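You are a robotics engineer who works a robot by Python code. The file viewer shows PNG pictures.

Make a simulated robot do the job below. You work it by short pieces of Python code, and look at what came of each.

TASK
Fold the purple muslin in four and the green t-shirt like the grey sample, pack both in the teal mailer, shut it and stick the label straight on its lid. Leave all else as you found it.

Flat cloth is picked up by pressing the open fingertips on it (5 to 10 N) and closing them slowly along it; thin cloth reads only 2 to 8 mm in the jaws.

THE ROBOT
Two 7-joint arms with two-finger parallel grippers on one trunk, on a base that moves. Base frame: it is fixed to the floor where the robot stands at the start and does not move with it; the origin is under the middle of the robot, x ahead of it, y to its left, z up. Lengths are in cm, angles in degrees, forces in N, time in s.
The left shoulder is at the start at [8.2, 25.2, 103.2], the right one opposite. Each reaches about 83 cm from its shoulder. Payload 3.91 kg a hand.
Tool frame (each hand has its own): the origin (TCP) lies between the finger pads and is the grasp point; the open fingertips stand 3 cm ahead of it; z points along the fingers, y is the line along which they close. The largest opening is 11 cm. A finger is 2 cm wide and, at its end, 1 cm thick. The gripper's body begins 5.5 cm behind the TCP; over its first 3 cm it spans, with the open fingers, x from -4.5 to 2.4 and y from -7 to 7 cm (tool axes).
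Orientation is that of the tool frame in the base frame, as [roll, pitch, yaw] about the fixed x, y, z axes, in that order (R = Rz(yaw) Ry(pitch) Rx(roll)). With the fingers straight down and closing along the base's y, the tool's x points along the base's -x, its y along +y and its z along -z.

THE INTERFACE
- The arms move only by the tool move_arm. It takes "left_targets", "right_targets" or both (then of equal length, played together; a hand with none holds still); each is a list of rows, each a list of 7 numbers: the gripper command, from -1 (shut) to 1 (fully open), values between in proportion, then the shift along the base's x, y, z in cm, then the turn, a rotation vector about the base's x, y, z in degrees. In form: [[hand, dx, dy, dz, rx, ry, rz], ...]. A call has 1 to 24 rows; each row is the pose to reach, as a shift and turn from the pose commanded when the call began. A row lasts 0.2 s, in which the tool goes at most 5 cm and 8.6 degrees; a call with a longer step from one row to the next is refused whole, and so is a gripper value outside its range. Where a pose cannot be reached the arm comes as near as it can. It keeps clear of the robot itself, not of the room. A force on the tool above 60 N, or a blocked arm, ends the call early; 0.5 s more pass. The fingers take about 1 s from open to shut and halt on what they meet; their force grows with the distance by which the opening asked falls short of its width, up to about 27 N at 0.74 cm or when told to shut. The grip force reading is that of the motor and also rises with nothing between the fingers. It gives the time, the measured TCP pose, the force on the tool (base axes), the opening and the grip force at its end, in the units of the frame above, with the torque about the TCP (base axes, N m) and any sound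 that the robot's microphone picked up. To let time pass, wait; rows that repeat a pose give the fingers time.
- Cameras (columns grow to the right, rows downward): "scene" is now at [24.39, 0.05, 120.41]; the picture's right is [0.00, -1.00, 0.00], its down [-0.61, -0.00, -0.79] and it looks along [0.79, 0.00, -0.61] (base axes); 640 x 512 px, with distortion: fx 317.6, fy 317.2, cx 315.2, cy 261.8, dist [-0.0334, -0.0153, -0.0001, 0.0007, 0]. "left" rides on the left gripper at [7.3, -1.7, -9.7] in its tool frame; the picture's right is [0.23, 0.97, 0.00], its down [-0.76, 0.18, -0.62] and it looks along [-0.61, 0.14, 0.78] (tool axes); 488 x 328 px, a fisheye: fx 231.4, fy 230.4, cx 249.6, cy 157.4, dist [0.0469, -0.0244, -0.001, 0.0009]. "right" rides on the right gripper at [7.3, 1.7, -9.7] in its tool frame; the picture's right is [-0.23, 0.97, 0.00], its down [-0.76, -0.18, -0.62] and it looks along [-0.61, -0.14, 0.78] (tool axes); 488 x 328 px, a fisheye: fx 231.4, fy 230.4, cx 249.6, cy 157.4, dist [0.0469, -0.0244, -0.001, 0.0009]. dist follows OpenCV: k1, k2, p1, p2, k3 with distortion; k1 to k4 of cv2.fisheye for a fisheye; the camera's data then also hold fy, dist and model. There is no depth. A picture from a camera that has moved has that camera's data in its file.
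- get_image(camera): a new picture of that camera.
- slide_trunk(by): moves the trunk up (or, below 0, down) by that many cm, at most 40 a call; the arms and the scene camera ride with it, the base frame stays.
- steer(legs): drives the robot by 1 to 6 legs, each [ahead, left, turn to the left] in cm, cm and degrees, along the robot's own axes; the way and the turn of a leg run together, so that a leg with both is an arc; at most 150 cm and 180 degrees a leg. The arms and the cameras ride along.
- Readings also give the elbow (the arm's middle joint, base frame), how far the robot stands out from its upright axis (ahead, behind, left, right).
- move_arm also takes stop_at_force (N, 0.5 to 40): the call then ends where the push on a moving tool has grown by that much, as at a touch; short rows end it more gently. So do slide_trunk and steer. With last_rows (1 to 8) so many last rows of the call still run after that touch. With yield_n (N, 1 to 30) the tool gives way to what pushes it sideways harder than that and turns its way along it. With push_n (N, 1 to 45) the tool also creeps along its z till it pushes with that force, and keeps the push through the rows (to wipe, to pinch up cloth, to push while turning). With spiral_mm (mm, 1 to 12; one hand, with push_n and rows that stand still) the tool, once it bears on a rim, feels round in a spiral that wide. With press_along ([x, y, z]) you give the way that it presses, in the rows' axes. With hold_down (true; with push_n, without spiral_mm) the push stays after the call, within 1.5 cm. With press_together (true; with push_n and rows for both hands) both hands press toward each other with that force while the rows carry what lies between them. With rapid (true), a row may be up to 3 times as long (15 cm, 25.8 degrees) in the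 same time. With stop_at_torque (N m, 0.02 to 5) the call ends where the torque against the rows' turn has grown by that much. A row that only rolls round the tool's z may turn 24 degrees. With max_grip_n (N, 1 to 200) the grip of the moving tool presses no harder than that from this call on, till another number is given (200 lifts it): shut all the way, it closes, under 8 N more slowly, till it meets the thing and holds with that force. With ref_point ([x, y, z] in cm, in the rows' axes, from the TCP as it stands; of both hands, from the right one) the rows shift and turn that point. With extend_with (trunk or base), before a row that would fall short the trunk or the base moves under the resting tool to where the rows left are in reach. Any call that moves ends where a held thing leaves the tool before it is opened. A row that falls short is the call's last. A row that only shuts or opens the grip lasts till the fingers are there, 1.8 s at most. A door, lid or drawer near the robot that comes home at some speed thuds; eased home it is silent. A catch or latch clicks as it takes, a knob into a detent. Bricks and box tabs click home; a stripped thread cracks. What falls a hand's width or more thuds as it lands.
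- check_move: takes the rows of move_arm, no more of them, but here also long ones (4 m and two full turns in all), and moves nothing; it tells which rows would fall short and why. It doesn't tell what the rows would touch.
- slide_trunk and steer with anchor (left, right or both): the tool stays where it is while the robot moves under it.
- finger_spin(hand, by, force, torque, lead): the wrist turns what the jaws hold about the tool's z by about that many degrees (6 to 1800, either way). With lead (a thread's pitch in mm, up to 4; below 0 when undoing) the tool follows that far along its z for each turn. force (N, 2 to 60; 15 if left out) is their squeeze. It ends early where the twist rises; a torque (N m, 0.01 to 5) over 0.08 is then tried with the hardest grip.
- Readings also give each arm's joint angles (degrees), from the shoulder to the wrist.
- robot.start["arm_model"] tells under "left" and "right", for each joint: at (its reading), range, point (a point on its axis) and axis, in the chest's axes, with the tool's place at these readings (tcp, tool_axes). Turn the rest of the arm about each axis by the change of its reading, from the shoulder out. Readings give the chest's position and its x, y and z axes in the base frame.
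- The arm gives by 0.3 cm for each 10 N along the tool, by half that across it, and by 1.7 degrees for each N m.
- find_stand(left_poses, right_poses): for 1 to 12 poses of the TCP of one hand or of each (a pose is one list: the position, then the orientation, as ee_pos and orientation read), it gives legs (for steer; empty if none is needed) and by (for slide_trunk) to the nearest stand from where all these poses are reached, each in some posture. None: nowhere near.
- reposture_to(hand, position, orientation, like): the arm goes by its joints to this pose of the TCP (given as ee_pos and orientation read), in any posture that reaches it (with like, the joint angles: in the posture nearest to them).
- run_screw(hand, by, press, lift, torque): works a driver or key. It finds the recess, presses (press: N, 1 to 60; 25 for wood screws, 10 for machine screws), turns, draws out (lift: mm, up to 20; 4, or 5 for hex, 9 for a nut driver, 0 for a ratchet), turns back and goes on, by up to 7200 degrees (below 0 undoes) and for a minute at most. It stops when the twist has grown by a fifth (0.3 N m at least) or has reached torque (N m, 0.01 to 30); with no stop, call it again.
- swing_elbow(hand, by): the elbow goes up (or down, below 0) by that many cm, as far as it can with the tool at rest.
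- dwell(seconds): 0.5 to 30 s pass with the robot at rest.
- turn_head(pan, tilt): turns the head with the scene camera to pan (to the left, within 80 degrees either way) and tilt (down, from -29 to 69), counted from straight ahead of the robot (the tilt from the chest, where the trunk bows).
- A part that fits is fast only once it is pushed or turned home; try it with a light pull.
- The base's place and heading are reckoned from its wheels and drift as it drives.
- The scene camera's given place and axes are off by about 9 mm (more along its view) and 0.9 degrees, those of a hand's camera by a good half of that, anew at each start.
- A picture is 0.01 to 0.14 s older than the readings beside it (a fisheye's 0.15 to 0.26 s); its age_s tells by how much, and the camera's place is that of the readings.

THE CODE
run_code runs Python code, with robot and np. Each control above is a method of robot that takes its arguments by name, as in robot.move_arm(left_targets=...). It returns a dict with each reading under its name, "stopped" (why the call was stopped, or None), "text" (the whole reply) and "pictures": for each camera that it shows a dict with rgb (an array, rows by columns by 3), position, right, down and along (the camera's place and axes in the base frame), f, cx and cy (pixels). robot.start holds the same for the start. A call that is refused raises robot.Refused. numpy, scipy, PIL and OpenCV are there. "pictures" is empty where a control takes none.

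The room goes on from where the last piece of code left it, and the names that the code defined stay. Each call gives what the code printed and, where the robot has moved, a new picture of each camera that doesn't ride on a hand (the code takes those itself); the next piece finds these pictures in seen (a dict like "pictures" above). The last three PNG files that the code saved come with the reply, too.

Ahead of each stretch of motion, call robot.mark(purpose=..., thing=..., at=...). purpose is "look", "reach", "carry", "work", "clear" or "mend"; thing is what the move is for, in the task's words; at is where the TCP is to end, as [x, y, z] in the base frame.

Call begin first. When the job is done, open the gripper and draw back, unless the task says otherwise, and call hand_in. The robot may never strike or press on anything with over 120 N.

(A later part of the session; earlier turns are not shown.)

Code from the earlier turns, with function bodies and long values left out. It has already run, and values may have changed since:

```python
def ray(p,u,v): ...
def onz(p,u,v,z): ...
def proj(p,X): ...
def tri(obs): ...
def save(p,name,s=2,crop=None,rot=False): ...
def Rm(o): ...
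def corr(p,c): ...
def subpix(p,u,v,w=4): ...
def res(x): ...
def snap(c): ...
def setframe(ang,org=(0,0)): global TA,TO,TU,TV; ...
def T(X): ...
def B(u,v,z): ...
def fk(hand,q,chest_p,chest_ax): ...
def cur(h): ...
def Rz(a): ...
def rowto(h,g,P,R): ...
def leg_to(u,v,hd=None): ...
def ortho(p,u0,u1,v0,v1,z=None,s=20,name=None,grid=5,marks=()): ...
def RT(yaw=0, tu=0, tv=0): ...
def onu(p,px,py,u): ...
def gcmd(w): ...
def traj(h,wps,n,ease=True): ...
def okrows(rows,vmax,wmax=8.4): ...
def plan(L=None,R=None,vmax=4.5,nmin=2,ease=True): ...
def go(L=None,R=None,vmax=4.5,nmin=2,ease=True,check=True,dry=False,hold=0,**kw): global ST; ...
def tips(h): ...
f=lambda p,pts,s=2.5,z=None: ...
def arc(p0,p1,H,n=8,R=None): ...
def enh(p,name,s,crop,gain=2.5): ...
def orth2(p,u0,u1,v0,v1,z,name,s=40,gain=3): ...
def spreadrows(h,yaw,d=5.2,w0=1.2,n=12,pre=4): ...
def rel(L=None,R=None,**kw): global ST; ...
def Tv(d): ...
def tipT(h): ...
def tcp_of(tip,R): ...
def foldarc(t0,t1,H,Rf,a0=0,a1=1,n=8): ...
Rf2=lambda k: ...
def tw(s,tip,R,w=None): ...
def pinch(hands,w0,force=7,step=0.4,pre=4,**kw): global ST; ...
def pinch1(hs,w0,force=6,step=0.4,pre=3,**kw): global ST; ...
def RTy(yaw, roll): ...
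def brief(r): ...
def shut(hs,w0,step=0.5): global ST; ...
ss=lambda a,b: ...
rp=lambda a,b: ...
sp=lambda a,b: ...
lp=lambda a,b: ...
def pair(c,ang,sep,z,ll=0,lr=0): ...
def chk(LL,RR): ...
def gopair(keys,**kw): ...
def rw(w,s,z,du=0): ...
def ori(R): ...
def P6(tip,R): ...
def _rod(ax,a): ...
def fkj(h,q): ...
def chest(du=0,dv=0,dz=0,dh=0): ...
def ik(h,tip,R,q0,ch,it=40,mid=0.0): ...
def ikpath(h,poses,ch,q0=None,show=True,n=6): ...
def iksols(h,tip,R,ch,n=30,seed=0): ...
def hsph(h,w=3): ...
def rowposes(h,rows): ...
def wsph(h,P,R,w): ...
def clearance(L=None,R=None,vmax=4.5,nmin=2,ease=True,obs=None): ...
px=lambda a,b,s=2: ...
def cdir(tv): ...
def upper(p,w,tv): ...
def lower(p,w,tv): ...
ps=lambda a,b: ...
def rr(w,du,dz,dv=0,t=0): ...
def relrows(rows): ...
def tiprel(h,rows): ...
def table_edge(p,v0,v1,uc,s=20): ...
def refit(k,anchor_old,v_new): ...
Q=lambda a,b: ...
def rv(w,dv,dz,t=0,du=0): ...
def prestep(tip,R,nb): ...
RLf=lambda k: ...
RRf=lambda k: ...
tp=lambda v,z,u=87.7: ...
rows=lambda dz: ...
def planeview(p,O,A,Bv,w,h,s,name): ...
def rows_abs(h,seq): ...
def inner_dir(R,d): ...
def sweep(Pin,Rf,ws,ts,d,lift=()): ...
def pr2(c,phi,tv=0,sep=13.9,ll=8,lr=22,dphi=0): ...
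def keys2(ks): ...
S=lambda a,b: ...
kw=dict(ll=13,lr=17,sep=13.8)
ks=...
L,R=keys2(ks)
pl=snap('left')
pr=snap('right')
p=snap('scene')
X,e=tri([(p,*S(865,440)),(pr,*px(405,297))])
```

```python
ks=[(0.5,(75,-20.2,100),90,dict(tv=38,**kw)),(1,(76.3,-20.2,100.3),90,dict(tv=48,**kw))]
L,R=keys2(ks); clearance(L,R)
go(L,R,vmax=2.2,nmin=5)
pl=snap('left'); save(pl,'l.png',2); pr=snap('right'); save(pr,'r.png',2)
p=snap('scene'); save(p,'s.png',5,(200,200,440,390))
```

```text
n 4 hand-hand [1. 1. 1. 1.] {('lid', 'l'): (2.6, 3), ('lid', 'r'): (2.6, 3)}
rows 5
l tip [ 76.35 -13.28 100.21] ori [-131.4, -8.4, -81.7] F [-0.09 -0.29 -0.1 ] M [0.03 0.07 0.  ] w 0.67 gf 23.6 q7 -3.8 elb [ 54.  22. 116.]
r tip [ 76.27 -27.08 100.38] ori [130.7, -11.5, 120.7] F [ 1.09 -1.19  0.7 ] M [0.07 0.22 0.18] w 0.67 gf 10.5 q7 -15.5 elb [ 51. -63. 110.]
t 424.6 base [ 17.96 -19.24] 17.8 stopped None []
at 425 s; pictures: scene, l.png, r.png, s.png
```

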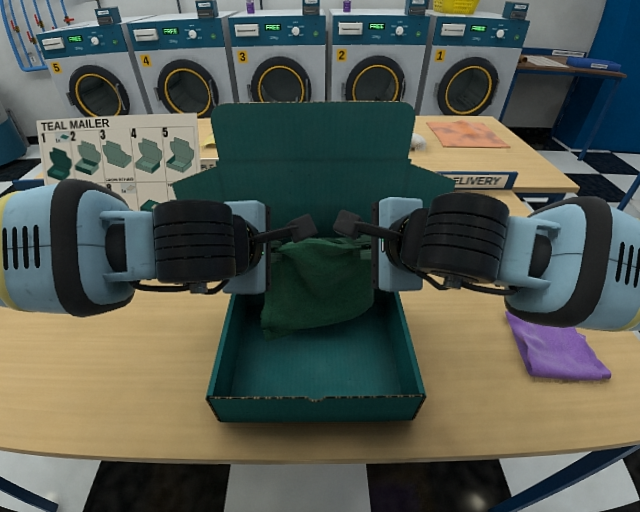

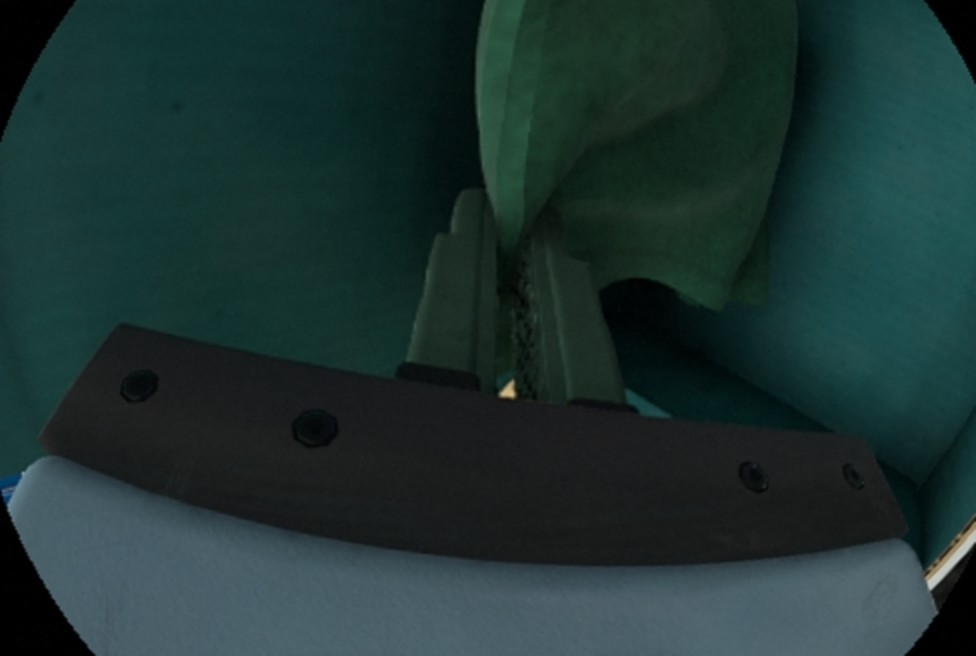

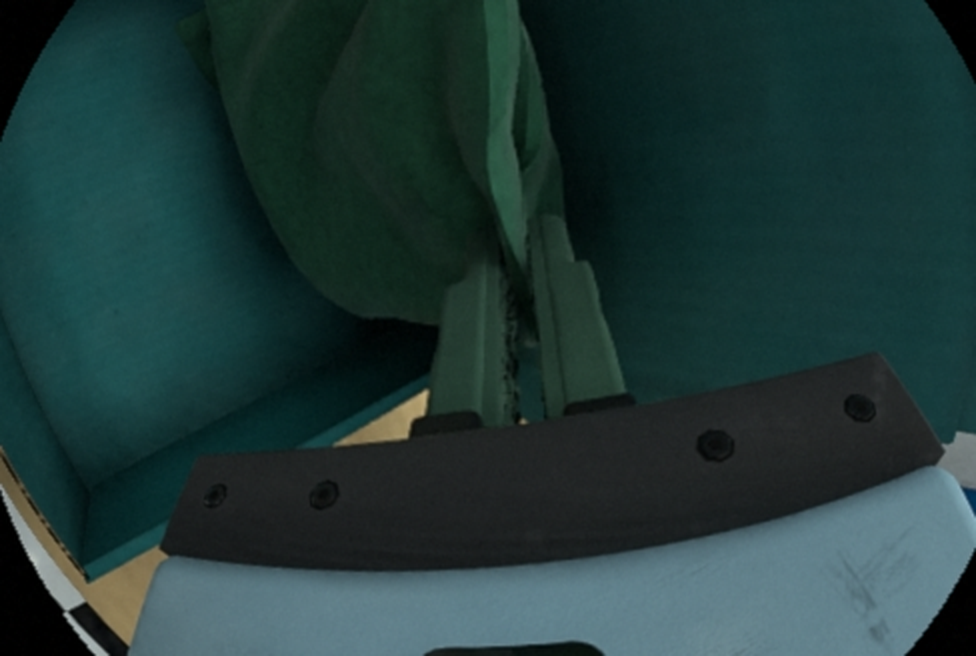

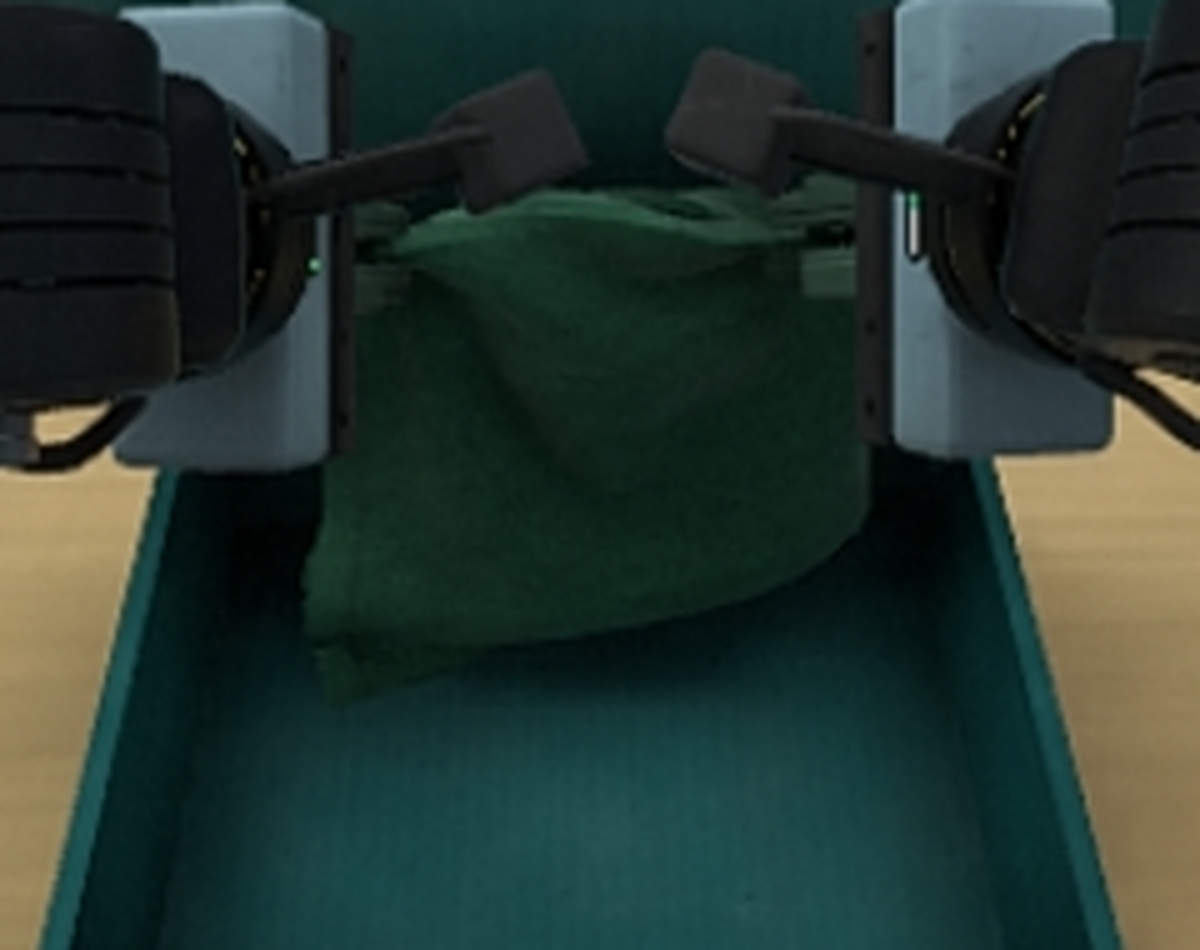

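```python
S=lambda a,b:(200+(a-2.5)/5,200+(b-2.5)/5)
for n,a,c in(('hem corner',(310,637),(720,310)),('collar corner',(330,705),(767,303))):
    X,e=tri([(p,*S(*a)),(pl,*px(*c))]); print(n,T(X),e)
X,e=tri([(p,*S(862,520)),(pr,*px(365,317))]); print('fold corner',T(X),e)
X,e=tri([(p,*S(330,705)),(pr,*px(177,22))]); print('collar corner R',T(X),e)
enh(pl,'l.png',5,(220,0,420,200),2.5); enh(p,'s.png',9,(245,230,385,350),3)
```

```text
hem corner [72.82 -9.39 84.38] [0.18, 0.18]
collar corner [ 70.74 -10.41  82.99] [0.04, 0.04]
fold corner [ 76.11 -30.46  87.2 ] [0.51, 0.51]
collar corner R [ 71.99 -10.18  80.85] [0.25, 0.25]
at 425 s; pictures: l.png, s.png
```

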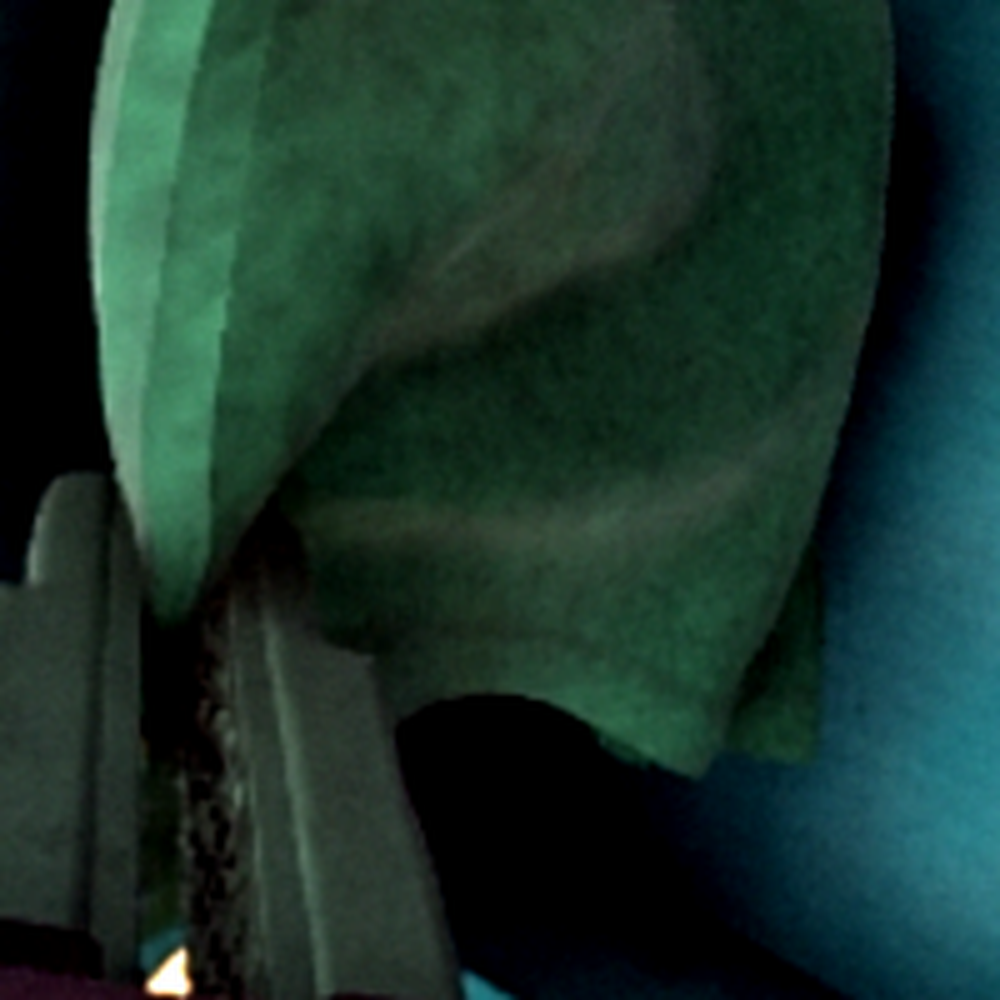

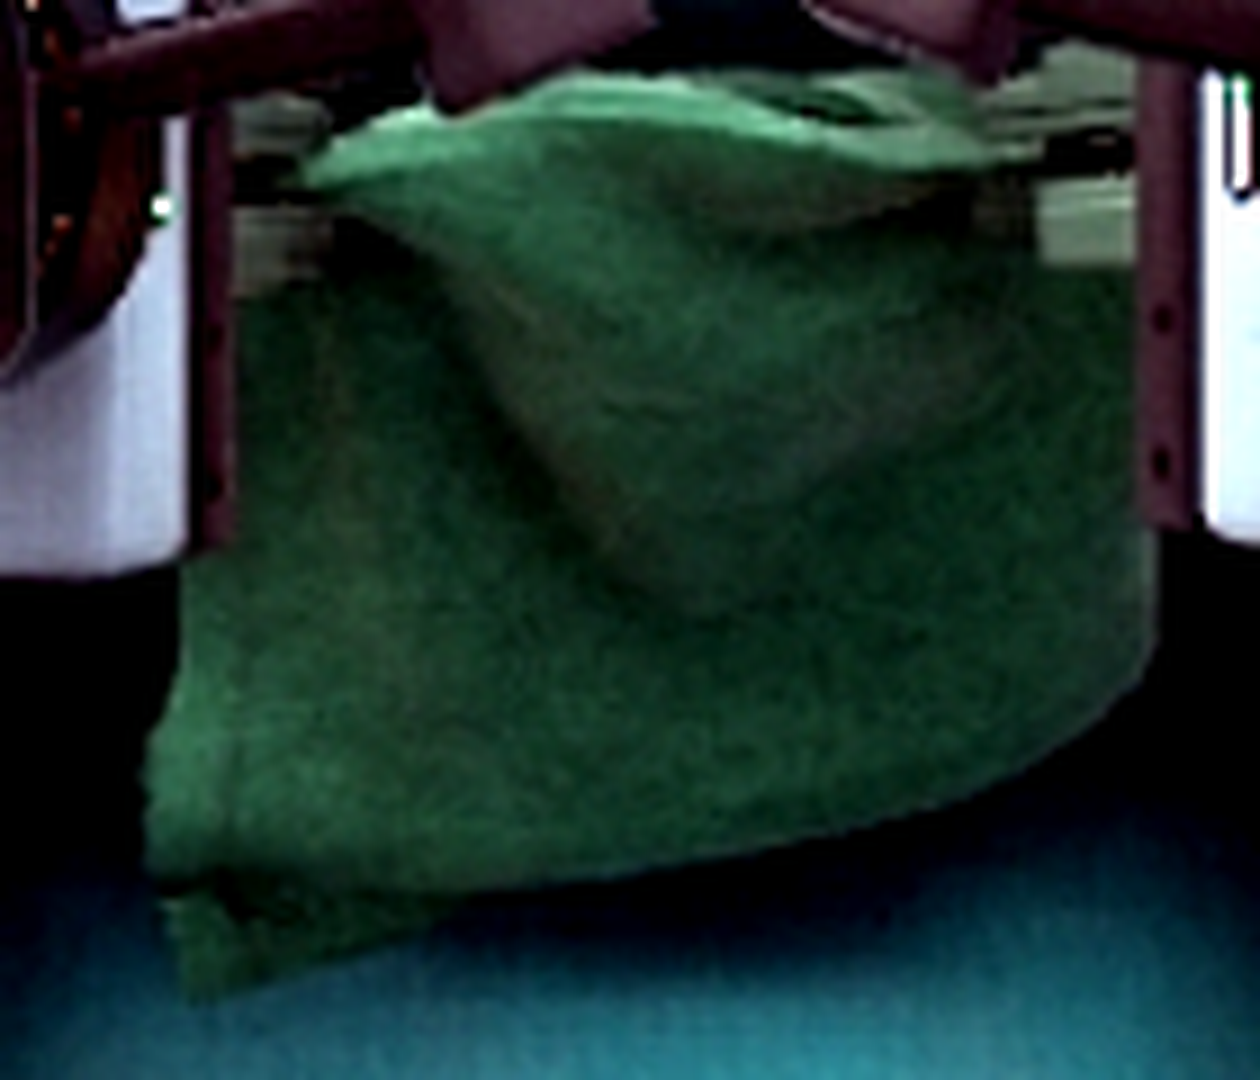

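```python
ks=[(0.45,(73.5,-20,107),90,dict(tv=38,**kw)),(1,(68,-19.3,113),90,dict(tv=26,**kw))]
L,R=keys2(ks); clearance(L,R)
robot.mark(purpose='mend',thing='green t-shirt',at=list(map(float,B(50,20,86))))
go(L,R,vmax=2.8,nmin=7)
pl=snap('left'); save(pl,'l.png',2); pr=snap('right'); save(pr,'r.png',2)
p=snap('scene'); save(p,'s.png',4,(180,140,460,400))
```

```text
n 5 hand-hand [1. 1. 1. 1. 1.] {('lid', 'l'): (3.2, 0), ('lid', 'r'): (3.2, 0)}
rows 9
l tip [ 68.01 -12.45 113.13] ori [-153.1, -11.8, -77.7] F [ 0.13 -0.25 -0.6 ] M [ 0.03 -0.05 -0.02] w 0.67 gf 23.5 q7 -11.7 elb [ 52.  22. 124.]
r tip [ 68.01 -26.21 112.96] ori [152.5, -15.3, 115.5] F [ 0.51 -0.69  0.  ] M [0.1  0.04 0.07] w 0.67 gf 10.6 q7 -14.4 elb [ 53. -60. 119.]
t 427.6 base [ 17.96 -19.24] 17.8 stopped None []
at 429 s; pictures: scene, l.png, r.png, s.png
```

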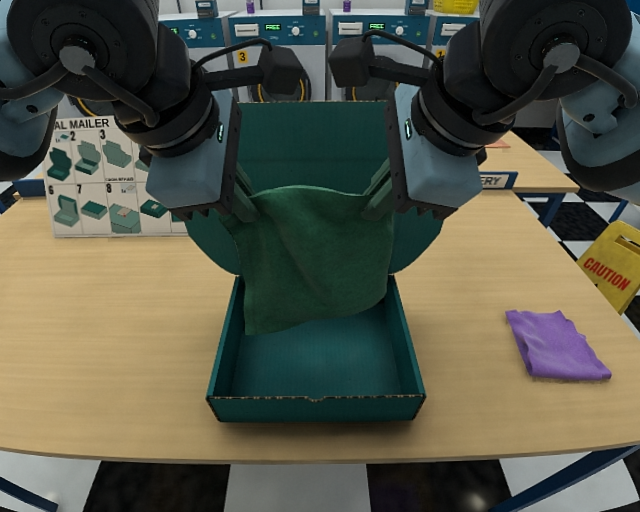

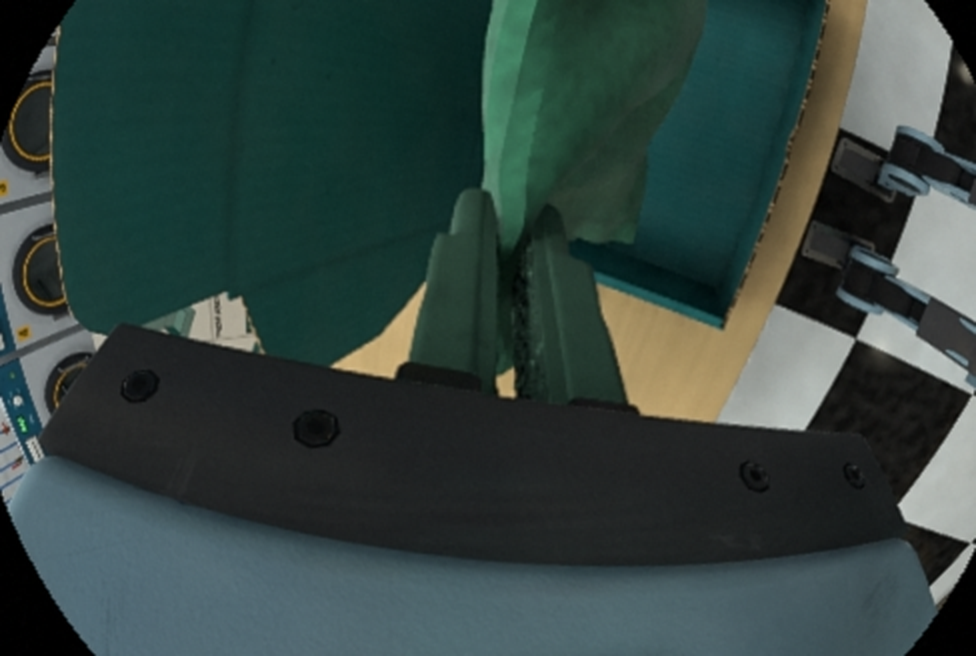

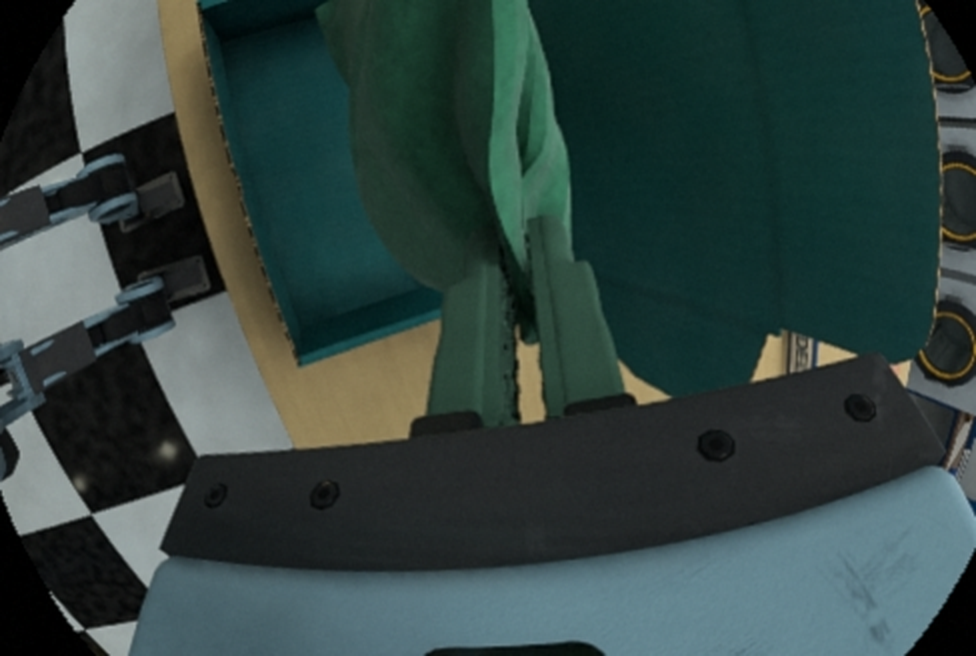

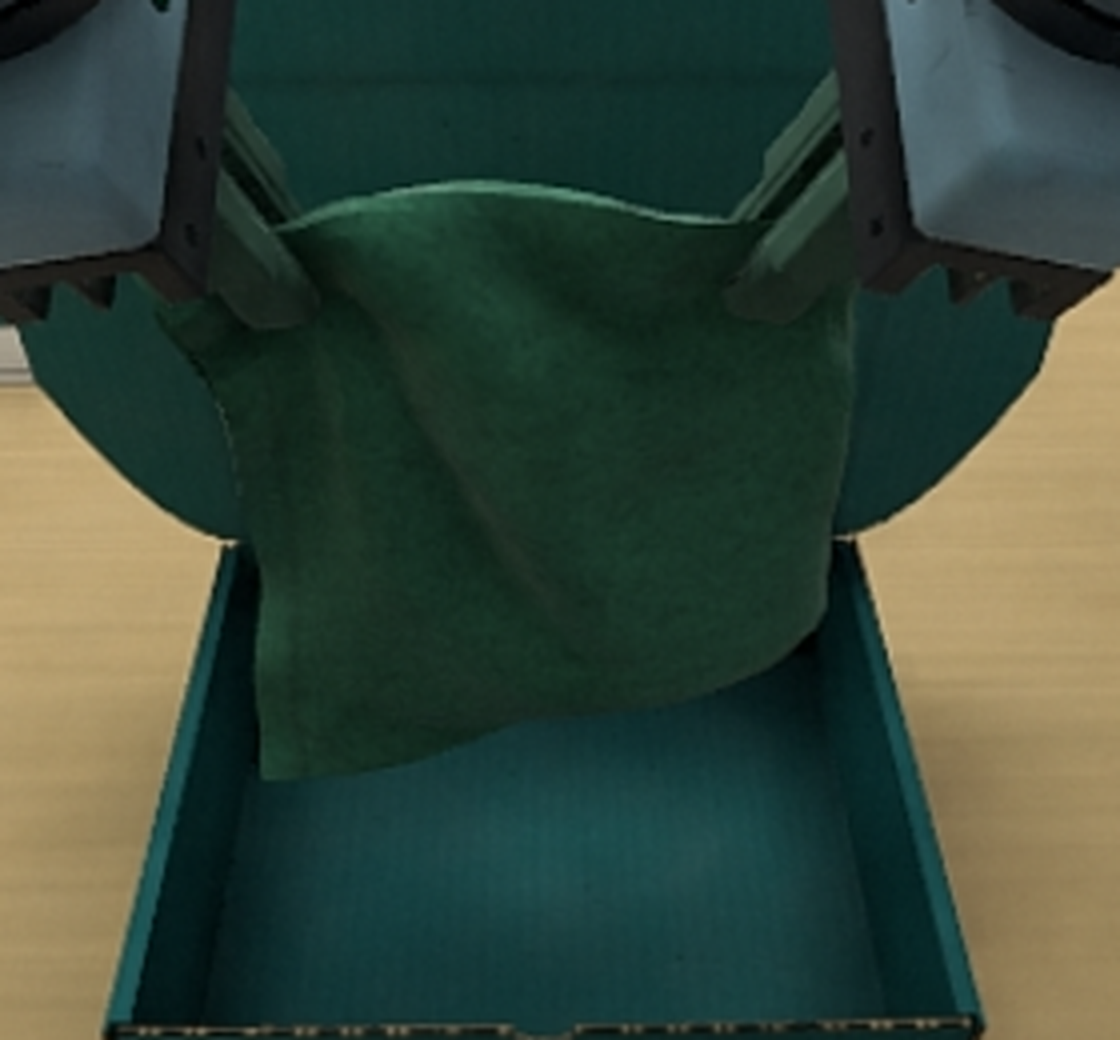

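```python
S=lambda a,b:(180+(a-2)/4,140+(b-2)/4)
X,e=tri([(p,*S(262,778)),(pl,*px(634,243))]); print('hem corner',T(X),e)
X,e=tri([(p,*S(262,778)),(pr,*px(317,12))]); print('hem corner',T(X),e)
X,e=tri([(p,*S(822,620)),(pr,*px(435,288))]); print('fold corner',T(X),e)
enh(pl,'l.png',6,(220,0,380,170),2.5); enh(pr,'r.png',6,(140,0,310,190),2.5)
```

```text
hem corner [65.21 -9.1  93.03] [0.01, 0.01]
hem corner [65.93 -9.29 91.64] [0.55, 0.55]
fold corner [ 67.77 -29.86  98.89] [0.47, 0.47]
at 429 s; pictures: l.png, r.png
```

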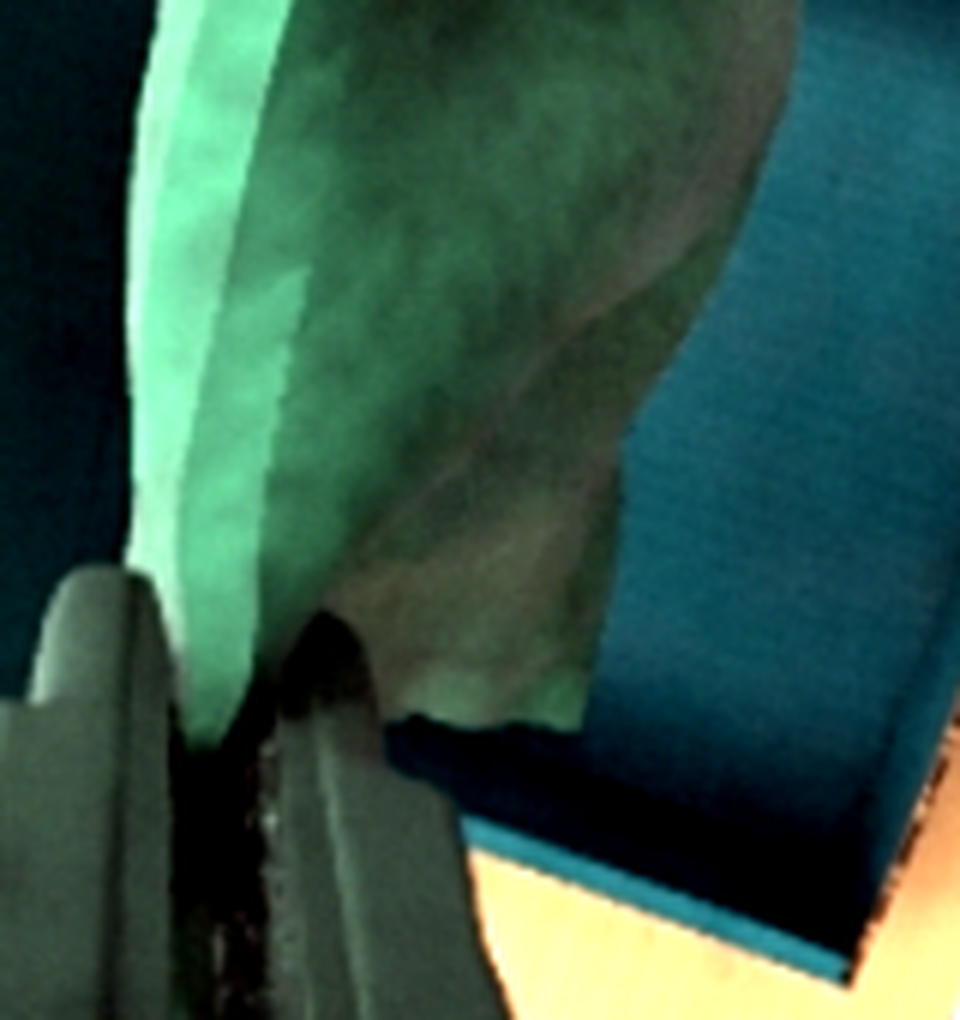

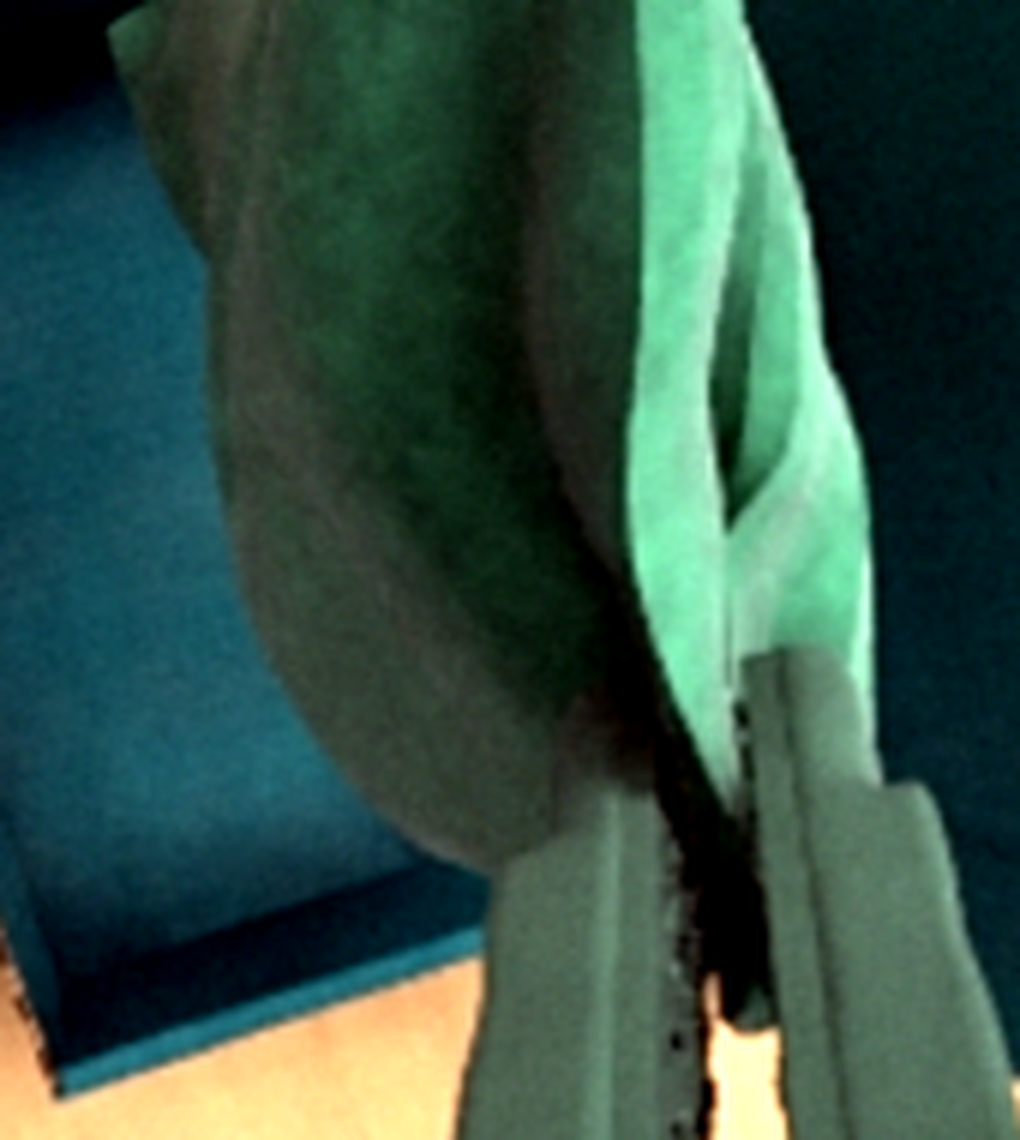

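```python
ks=[(1,(66.5,-18.5,115.5),90,dict(tv=26,**kw))]
L,R=keys2(ks)
if go(L,R,vmax=2.5,nmin=2):
    ST=robot.steer(legs=[leg_to(13.5,27,TA)]); brief(ST)
kw=dict(ll=14,lr=17,sep=13.8)
ks=[(0.3,(62,24,114),115,dict(tv=16,**kw)),(0.65,(61,16,110),150,dict(tv=6,**kw)),(1,(60.5,9,104),180,dict(tv=0,**kw))]
ks2=[(0.3,(60.5,15,98.5),180,dict(tv=-6,**kw)),(0.65,(60.3,22,91.5),180,dict(tv=-12,**kw)),(1,(60.2,28,84.6),180,dict(tv=-18,**kw))]
L,R=keys2(ks); clearance(L,R); go(L,R,dry=True)
_=ikpath('left',[pr2(c,phi,**k_)[0] for s,c,phi,k_ in ks+ks2],chest()); _=ikpath('right',[pr2(c,phi,**k_)[1] for s,c,phi,k_ in ks+ks2],chest())
p=snap('scene'); save(p,'s.png',4,(180,120,460,380))
```

```text
rows 2
l tip [ 66.52 -11.57 115.46] ori [-153.8, -11.6, -78.0] F [ 0.19 -0.06  0.2 ] M [ 0.02 -0.01 -0.02] w 0.67 gf 23.0 q7 -12.3 elb [ 51.  22. 126.]
r tip [ 66.46 -25.35 115.46] ori [153.5, -14.9, 115.6] F [ 0.26 -0.82  0.  ] M [0.12 0.02 0.07] w 0.67 gf 10.3 q7 -12.7 elb [ 53. -59. 121.]
t 429.7 base [ 17.96 -19.24] 17.8 stopped None []
l tip [ 61.87  35.94 115.46] ori [-153.8, -11.5, -77.5] F [-0.06 -0.51 -0.4 ] M [ 0.07 -0.05  0.01] w 0.67 gf 23.3 q7 -12.3 elb [ 46.  70. 126.]
r tip [ 61.98  22.03 115.47] ori [153.4, -14.9, 116.2] F [ 0.48 -0.79  0.3 ] M [0.1  0.07 0.07] w 0.67 gf 10.3 q7 -12.8 elb [ 49. -12. 121.]
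t 434.9 base [13.24 27.68] 18.6 stopped None []
n 19 hand-hand [1. 1. 1. 1. 1. 1. 1. 1. 1. 1. 1. 1. 1. 1. 1. 1. 1. 1. 1.] {('lid', 'r'): (4.3, 18)}
CHECK n= 19 left hand would fall short: row 16, 17, 18, 19 (row 16: the arm would meet the robot's body; short by 0.7 cm and 2.0 degrees; no clear posture reaches the last pose from here; it does with the base 7.1 cm ahead and -7.1 to the left; it does with the tool turned by [-13.0, -27.0, -5.0] degrees about the base axes; with extend_with the robot looks for a place from which the rows are in reach)
  l [ 59.  30. 114.] [138.  21. -80. 107. -85.  93.  20.] err 0.0 elb [ 49.  63. 128.]
  l [ 55.  19. 110.] [138.   1. -84.  96. -82.  93.  65.] err 0.0 elb [ 50.  51. 128.]
  l [ 54.   9. 104.] [135. -18. -90.  77. -84.  89.  95.] err 0.0 elb [ 48.  40. 126.]
  l [54. 15. 98.] [130.  -4. -95.  99. -91.  79. 104.] err 0.0 elb [ 51.  48. 123.]
  l [53. 22. 92.] [ 123.   10. -102.  115. -105.   70.  110.] err 0.0 elb [ 52.  56. 119.]
  l [53. 28. 85.] [ 116.   23. -110.  124. -121.   60.  112.] err 0.0 elb [ 51.  64. 114.]
  r [ 65.  18. 114.] [119.  33. -60.  96. -80.  98. -51.] err 0.0 elb [ 49. -13. 118.]
  r [ 67.  13. 110.] [118.  28. -65.  75. -75. 113. -96.] err 0.0 elb [ 50. -11. 118.]
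  r [ 67.   9. 104.] [ 122.   28.  -83.   72.  -75.  113. -131.] err 0.0 elb [ 50. -10. 119.]
  r [67. 15. 98.] [ 118.   18.  -87.   69.  -79.  110. -126.] err 0.0 elb [ 52.  -5. 117.]
  r [67. 22. 92.] [ 113.    4.  -92.   57.  -83.  106. -124.] err 0.0 elb [ 53.   3. 114.]
  r [67. 28. 85.] [ 107.  -16.  -98.   29.  -89.  104. -132.] err 0.0 elb [ 50.  15. 110.]
at 436 s; pictures: scene, s.png
```

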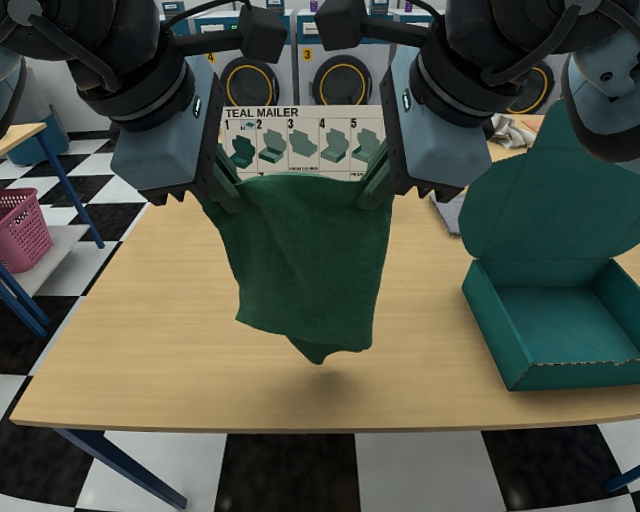

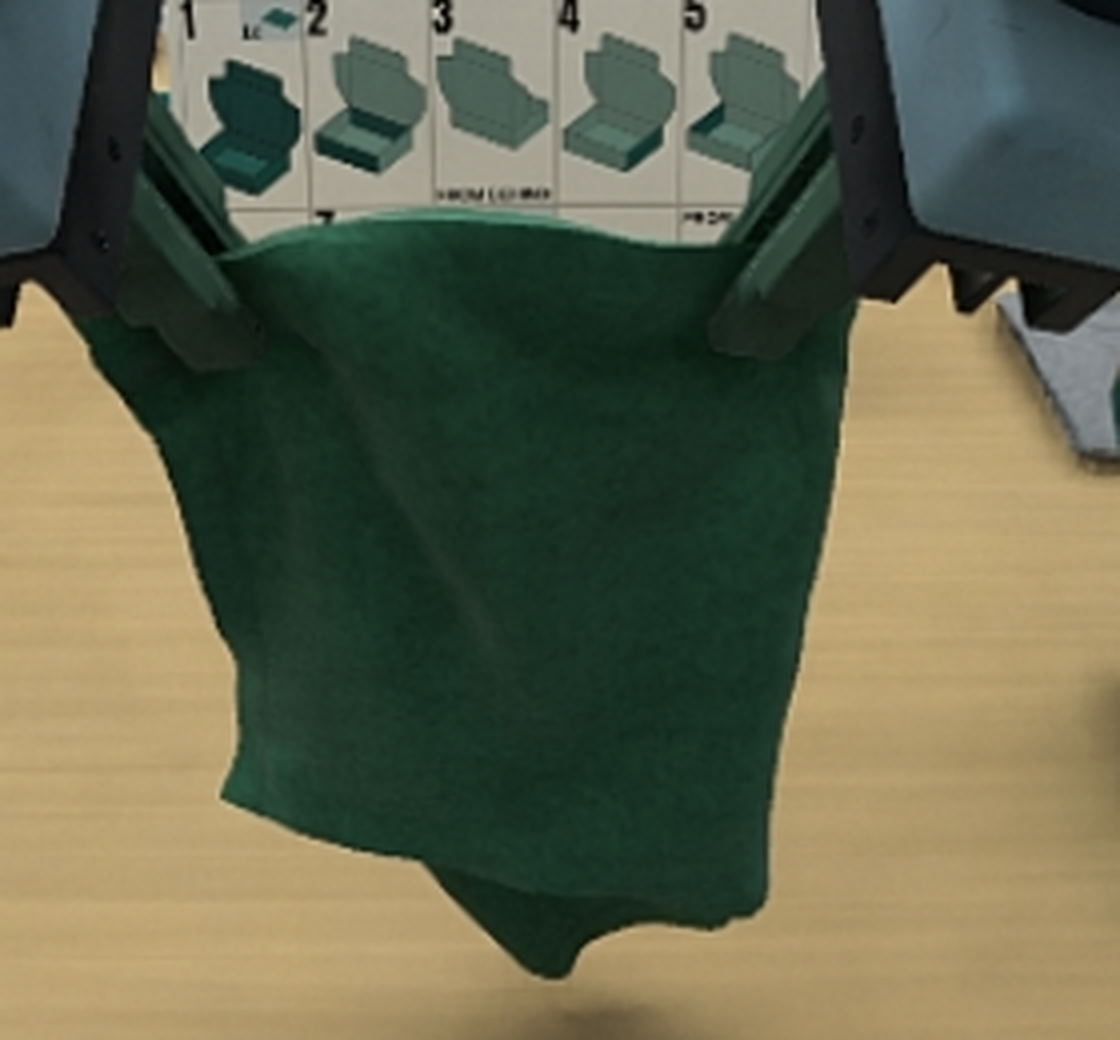

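```python
pl=snap('left'); save(pl,'l.png',2); pr=snap('right'); save(pr,'r.png',2)
S=lambda a,b:(180+(a-2)/4,120+(b-2)/4)
for u in(60,62,64): print(u,[onu(p,*S(*a),u).round(1) for a in((555,978),(222,797),(765,905))])
print(T(p['position']), T(onz(p,330,380,82)))
```

```text
60 [array([60. , 27.6, 85.6]), array([60. , 39. , 97.5]), array([60. , 19.7, 91. ])]
62 [array([62. , 27.6, 82.1]), array([62. , 39.9, 94.9]), array([62. , 19.1, 87.8])]
64 [array([64. , 27.6, 78.5]), array([64. , 40.7, 92.2]), array([64. , 18.5, 84.7])]
[ 33.3   27.52 132.58] [59.07 25.59 82.  ]
at 436 s; pictures: l.png, r.png
```

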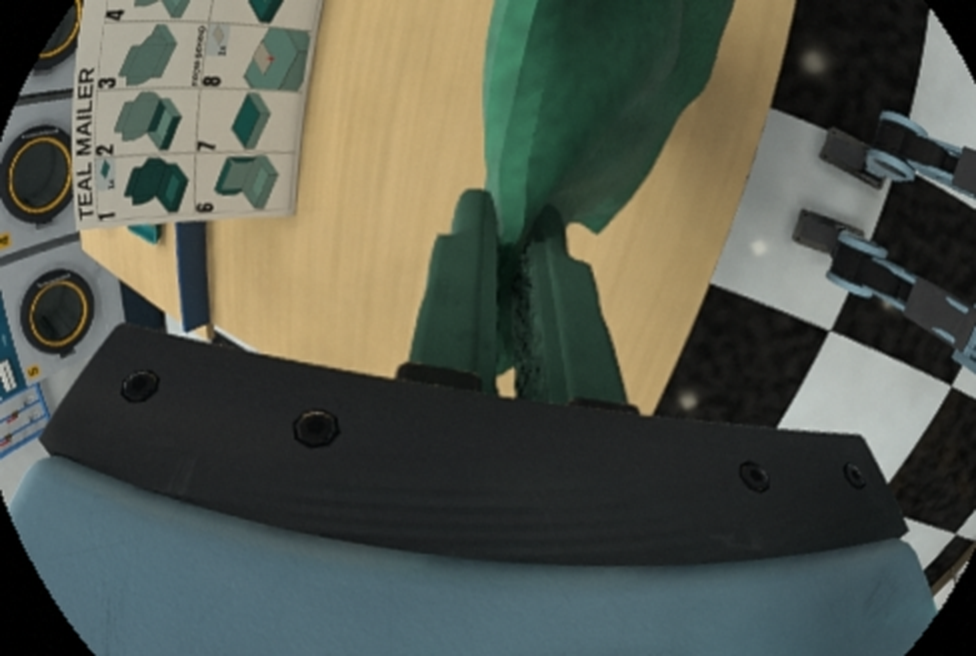

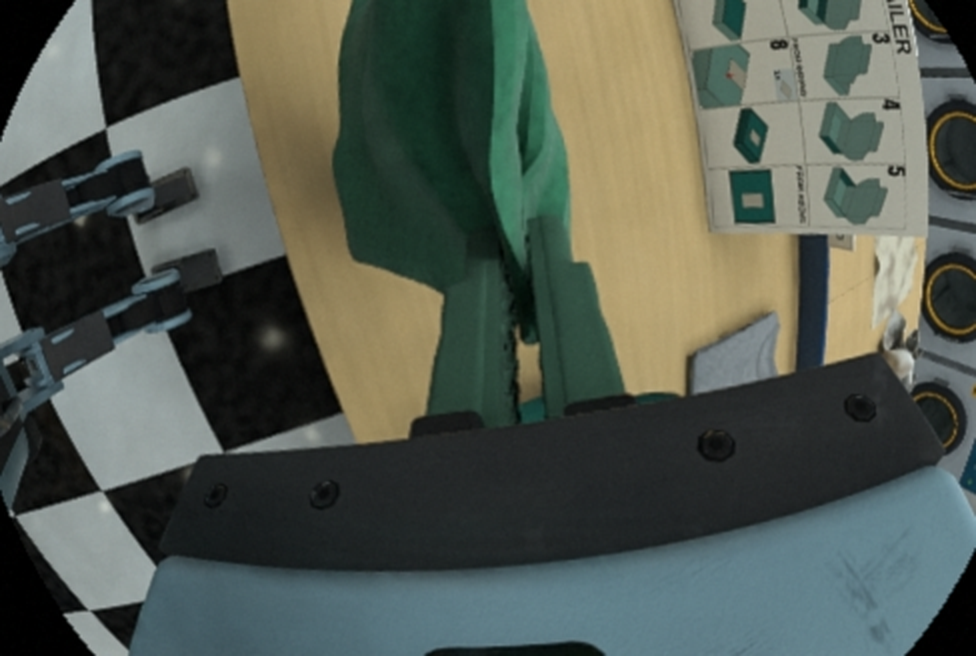

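```python
robot.mark(purpose='mend',thing='green t-shirt',at=list(map(float,B(85,61,87))))
ST=robot.steer(legs=[leg_to(11,53,TA)]); brief(ST)
cl=(tipT('left')+tipT('right'))/2; v0=cl[1]; print(cl)
kw=dict(ll=13,lr=17,sep=13.8)
ks=[(0.25,(55.5,v0,113),90,dict(tv=20,**kw)),(0.5,(58.5,v0,108),90,dict(tv=12,**kw)),(1,(67,v0,101),90,dict(tv=0,**kw))]
L,R=keys2(ks); clearance(L,R)
go(L,R,vmax=2.5,nmin=10)
p=snap('scene'); save(p,'s.png',4,(180,180,460,440))
```

```text
l tip [ 59.62  60.46 115.42] ori [-153.8, -11.5, -78.0] F [ 0.1  -0.03 -0.4 ] M [-0.01 -0.05 -0.02] w 0.67 gf 23.1 q7 -12.3 elb [ 44.  94. 125.]
r tip [ 59.63  46.59 115.45] ori [153.4, -14.9, 115.6] F [ 0.29 -0.41  0.  ] M [0.07 0.03 0.05] w 0.67 gf 10.2 q7 -12.8 elb [ 47.  13. 121.]
t 438.9 base [11.2 52.9] 18.0 stopped None []
[ 59.63  53.52 115.43]
n 9 hand-hand [1. 1. 1. 1. 1. 1. 1. 1. 1.] {}
rows 16
l tip [ 67.    60.57 100.99] ori [-179.9, -12.9, -72.2] F [-0.    0.32 -0.6 ] M [-0.06 -0.08 -0.01] w 0.67 gf 22.6 q7 -31.6 elb [ 48.  90. 118.]
r tip [ 67.01  46.71 100.96] ori [179.8, -16.9, 108.1] F [-0.25 -0.76 -0.1 ] M [ 0.11 -0.07  0.  ] w 0.67 gf 10.0 q7 -30.9 elb [ 49.  17. 113.]
t 443.0 base [11.2  52.94] 18.0 stopped None []
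at 444 s; pictures: scene, s.png
```

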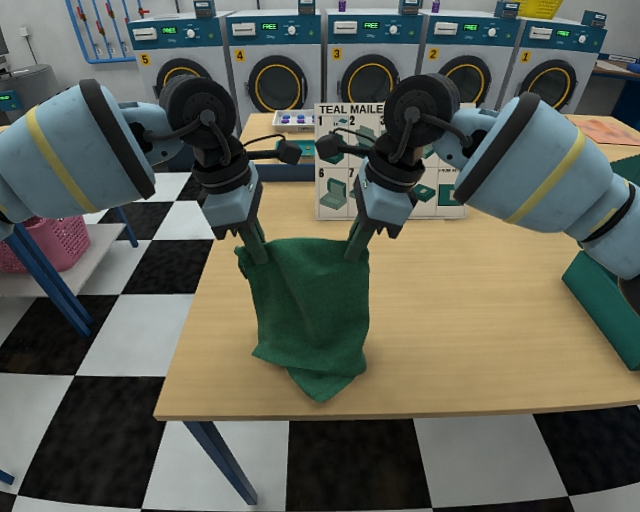

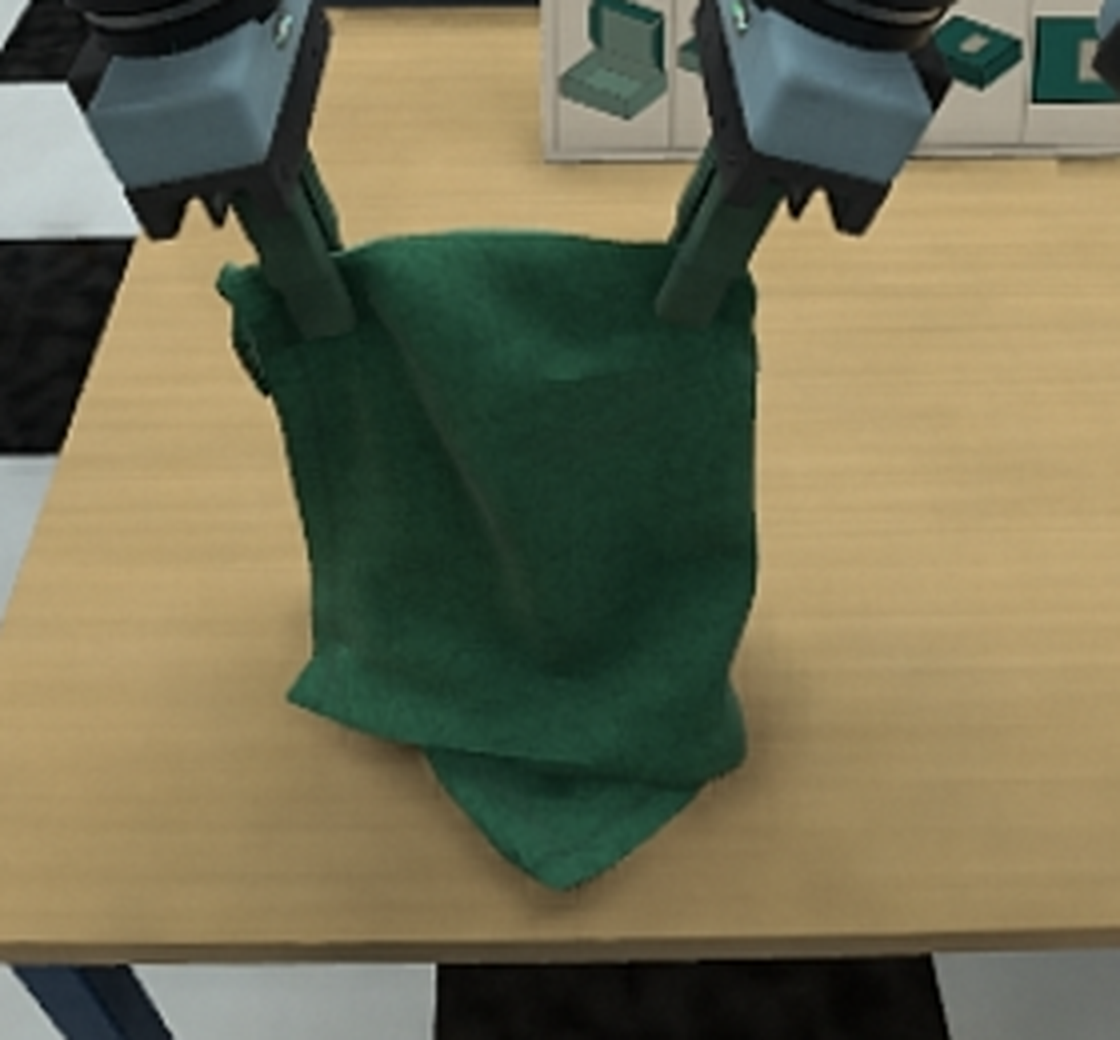

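```python
ST=robot.steer(legs=[[13.5,0,0]],anchor='both'); brief(ST)
ks=[(0.33,(73.5,v0,96),90,dict(tv=-4,**kw)),(0.68,(80.5,v0,90),90,dict(tv=-9,**kw)),(1,(85.3,v0,84.3),90,dict(tv=-13,**kw))]
L,R=keys2(ks); clearance(L,R)
go(L,R,vmax=2.5,nmin=10)
pl=snap('left'); save(pl,'l.png',2); pr=snap('right'); save(pr,'r.png',2)
p=snap('scene'); ortho(p,50,95,35,75,s=20,name='o.png',z=82.8)
```

```text
l tip [ 66.9   60.53 101.01] ori [180.0, -12.9, -72.1] F [-0.06  0.13 -0.3 ] M [-0.03 -0.06 -0.01] w 0.67 gf 22.6 q7 -8.9 elb [ 59.  95. 118.]
r tip [ 66.94  46.75 101.  ] ori [179.9, -16.9, 108.0] F [ 0.07 -0.44  0.  ] M [ 0.08 -0.02  0.01] w 0.67 gf 10.3 q7 -7.6 elb [ 60.  12. 112.]
t 447.1 base [24.53 52.44] 17.9 stopped None []
n 10 hand-hand [1. 1. 1. 1. 1. 1. 1. 1. 1. 1.] {}
rows 17
l tip [85.33 60.47 84.3 ] ori [166.7, -12.7, -69.4] F [-0.23  0.6   0.  ] M [-0.1  -0.04  0.01] w 0.67 gf 23.0 q7 -55.6 elb [ 63.  80. 109.]
r tip [85.36 46.62 84.28] ori [-166.3, -16.5, 103.9] F [-0.75 -0.7   0.9 ] M [ 0.07 -0.12 -0.04] w 0.67 gf 10.6 q7 -55.3 elb [ 63.  26. 107.]
t 451.9 base [24.55 52.45] 17.9 stopped None []
at 452 s; pictures: scene, l.png, r.png, o.png
```

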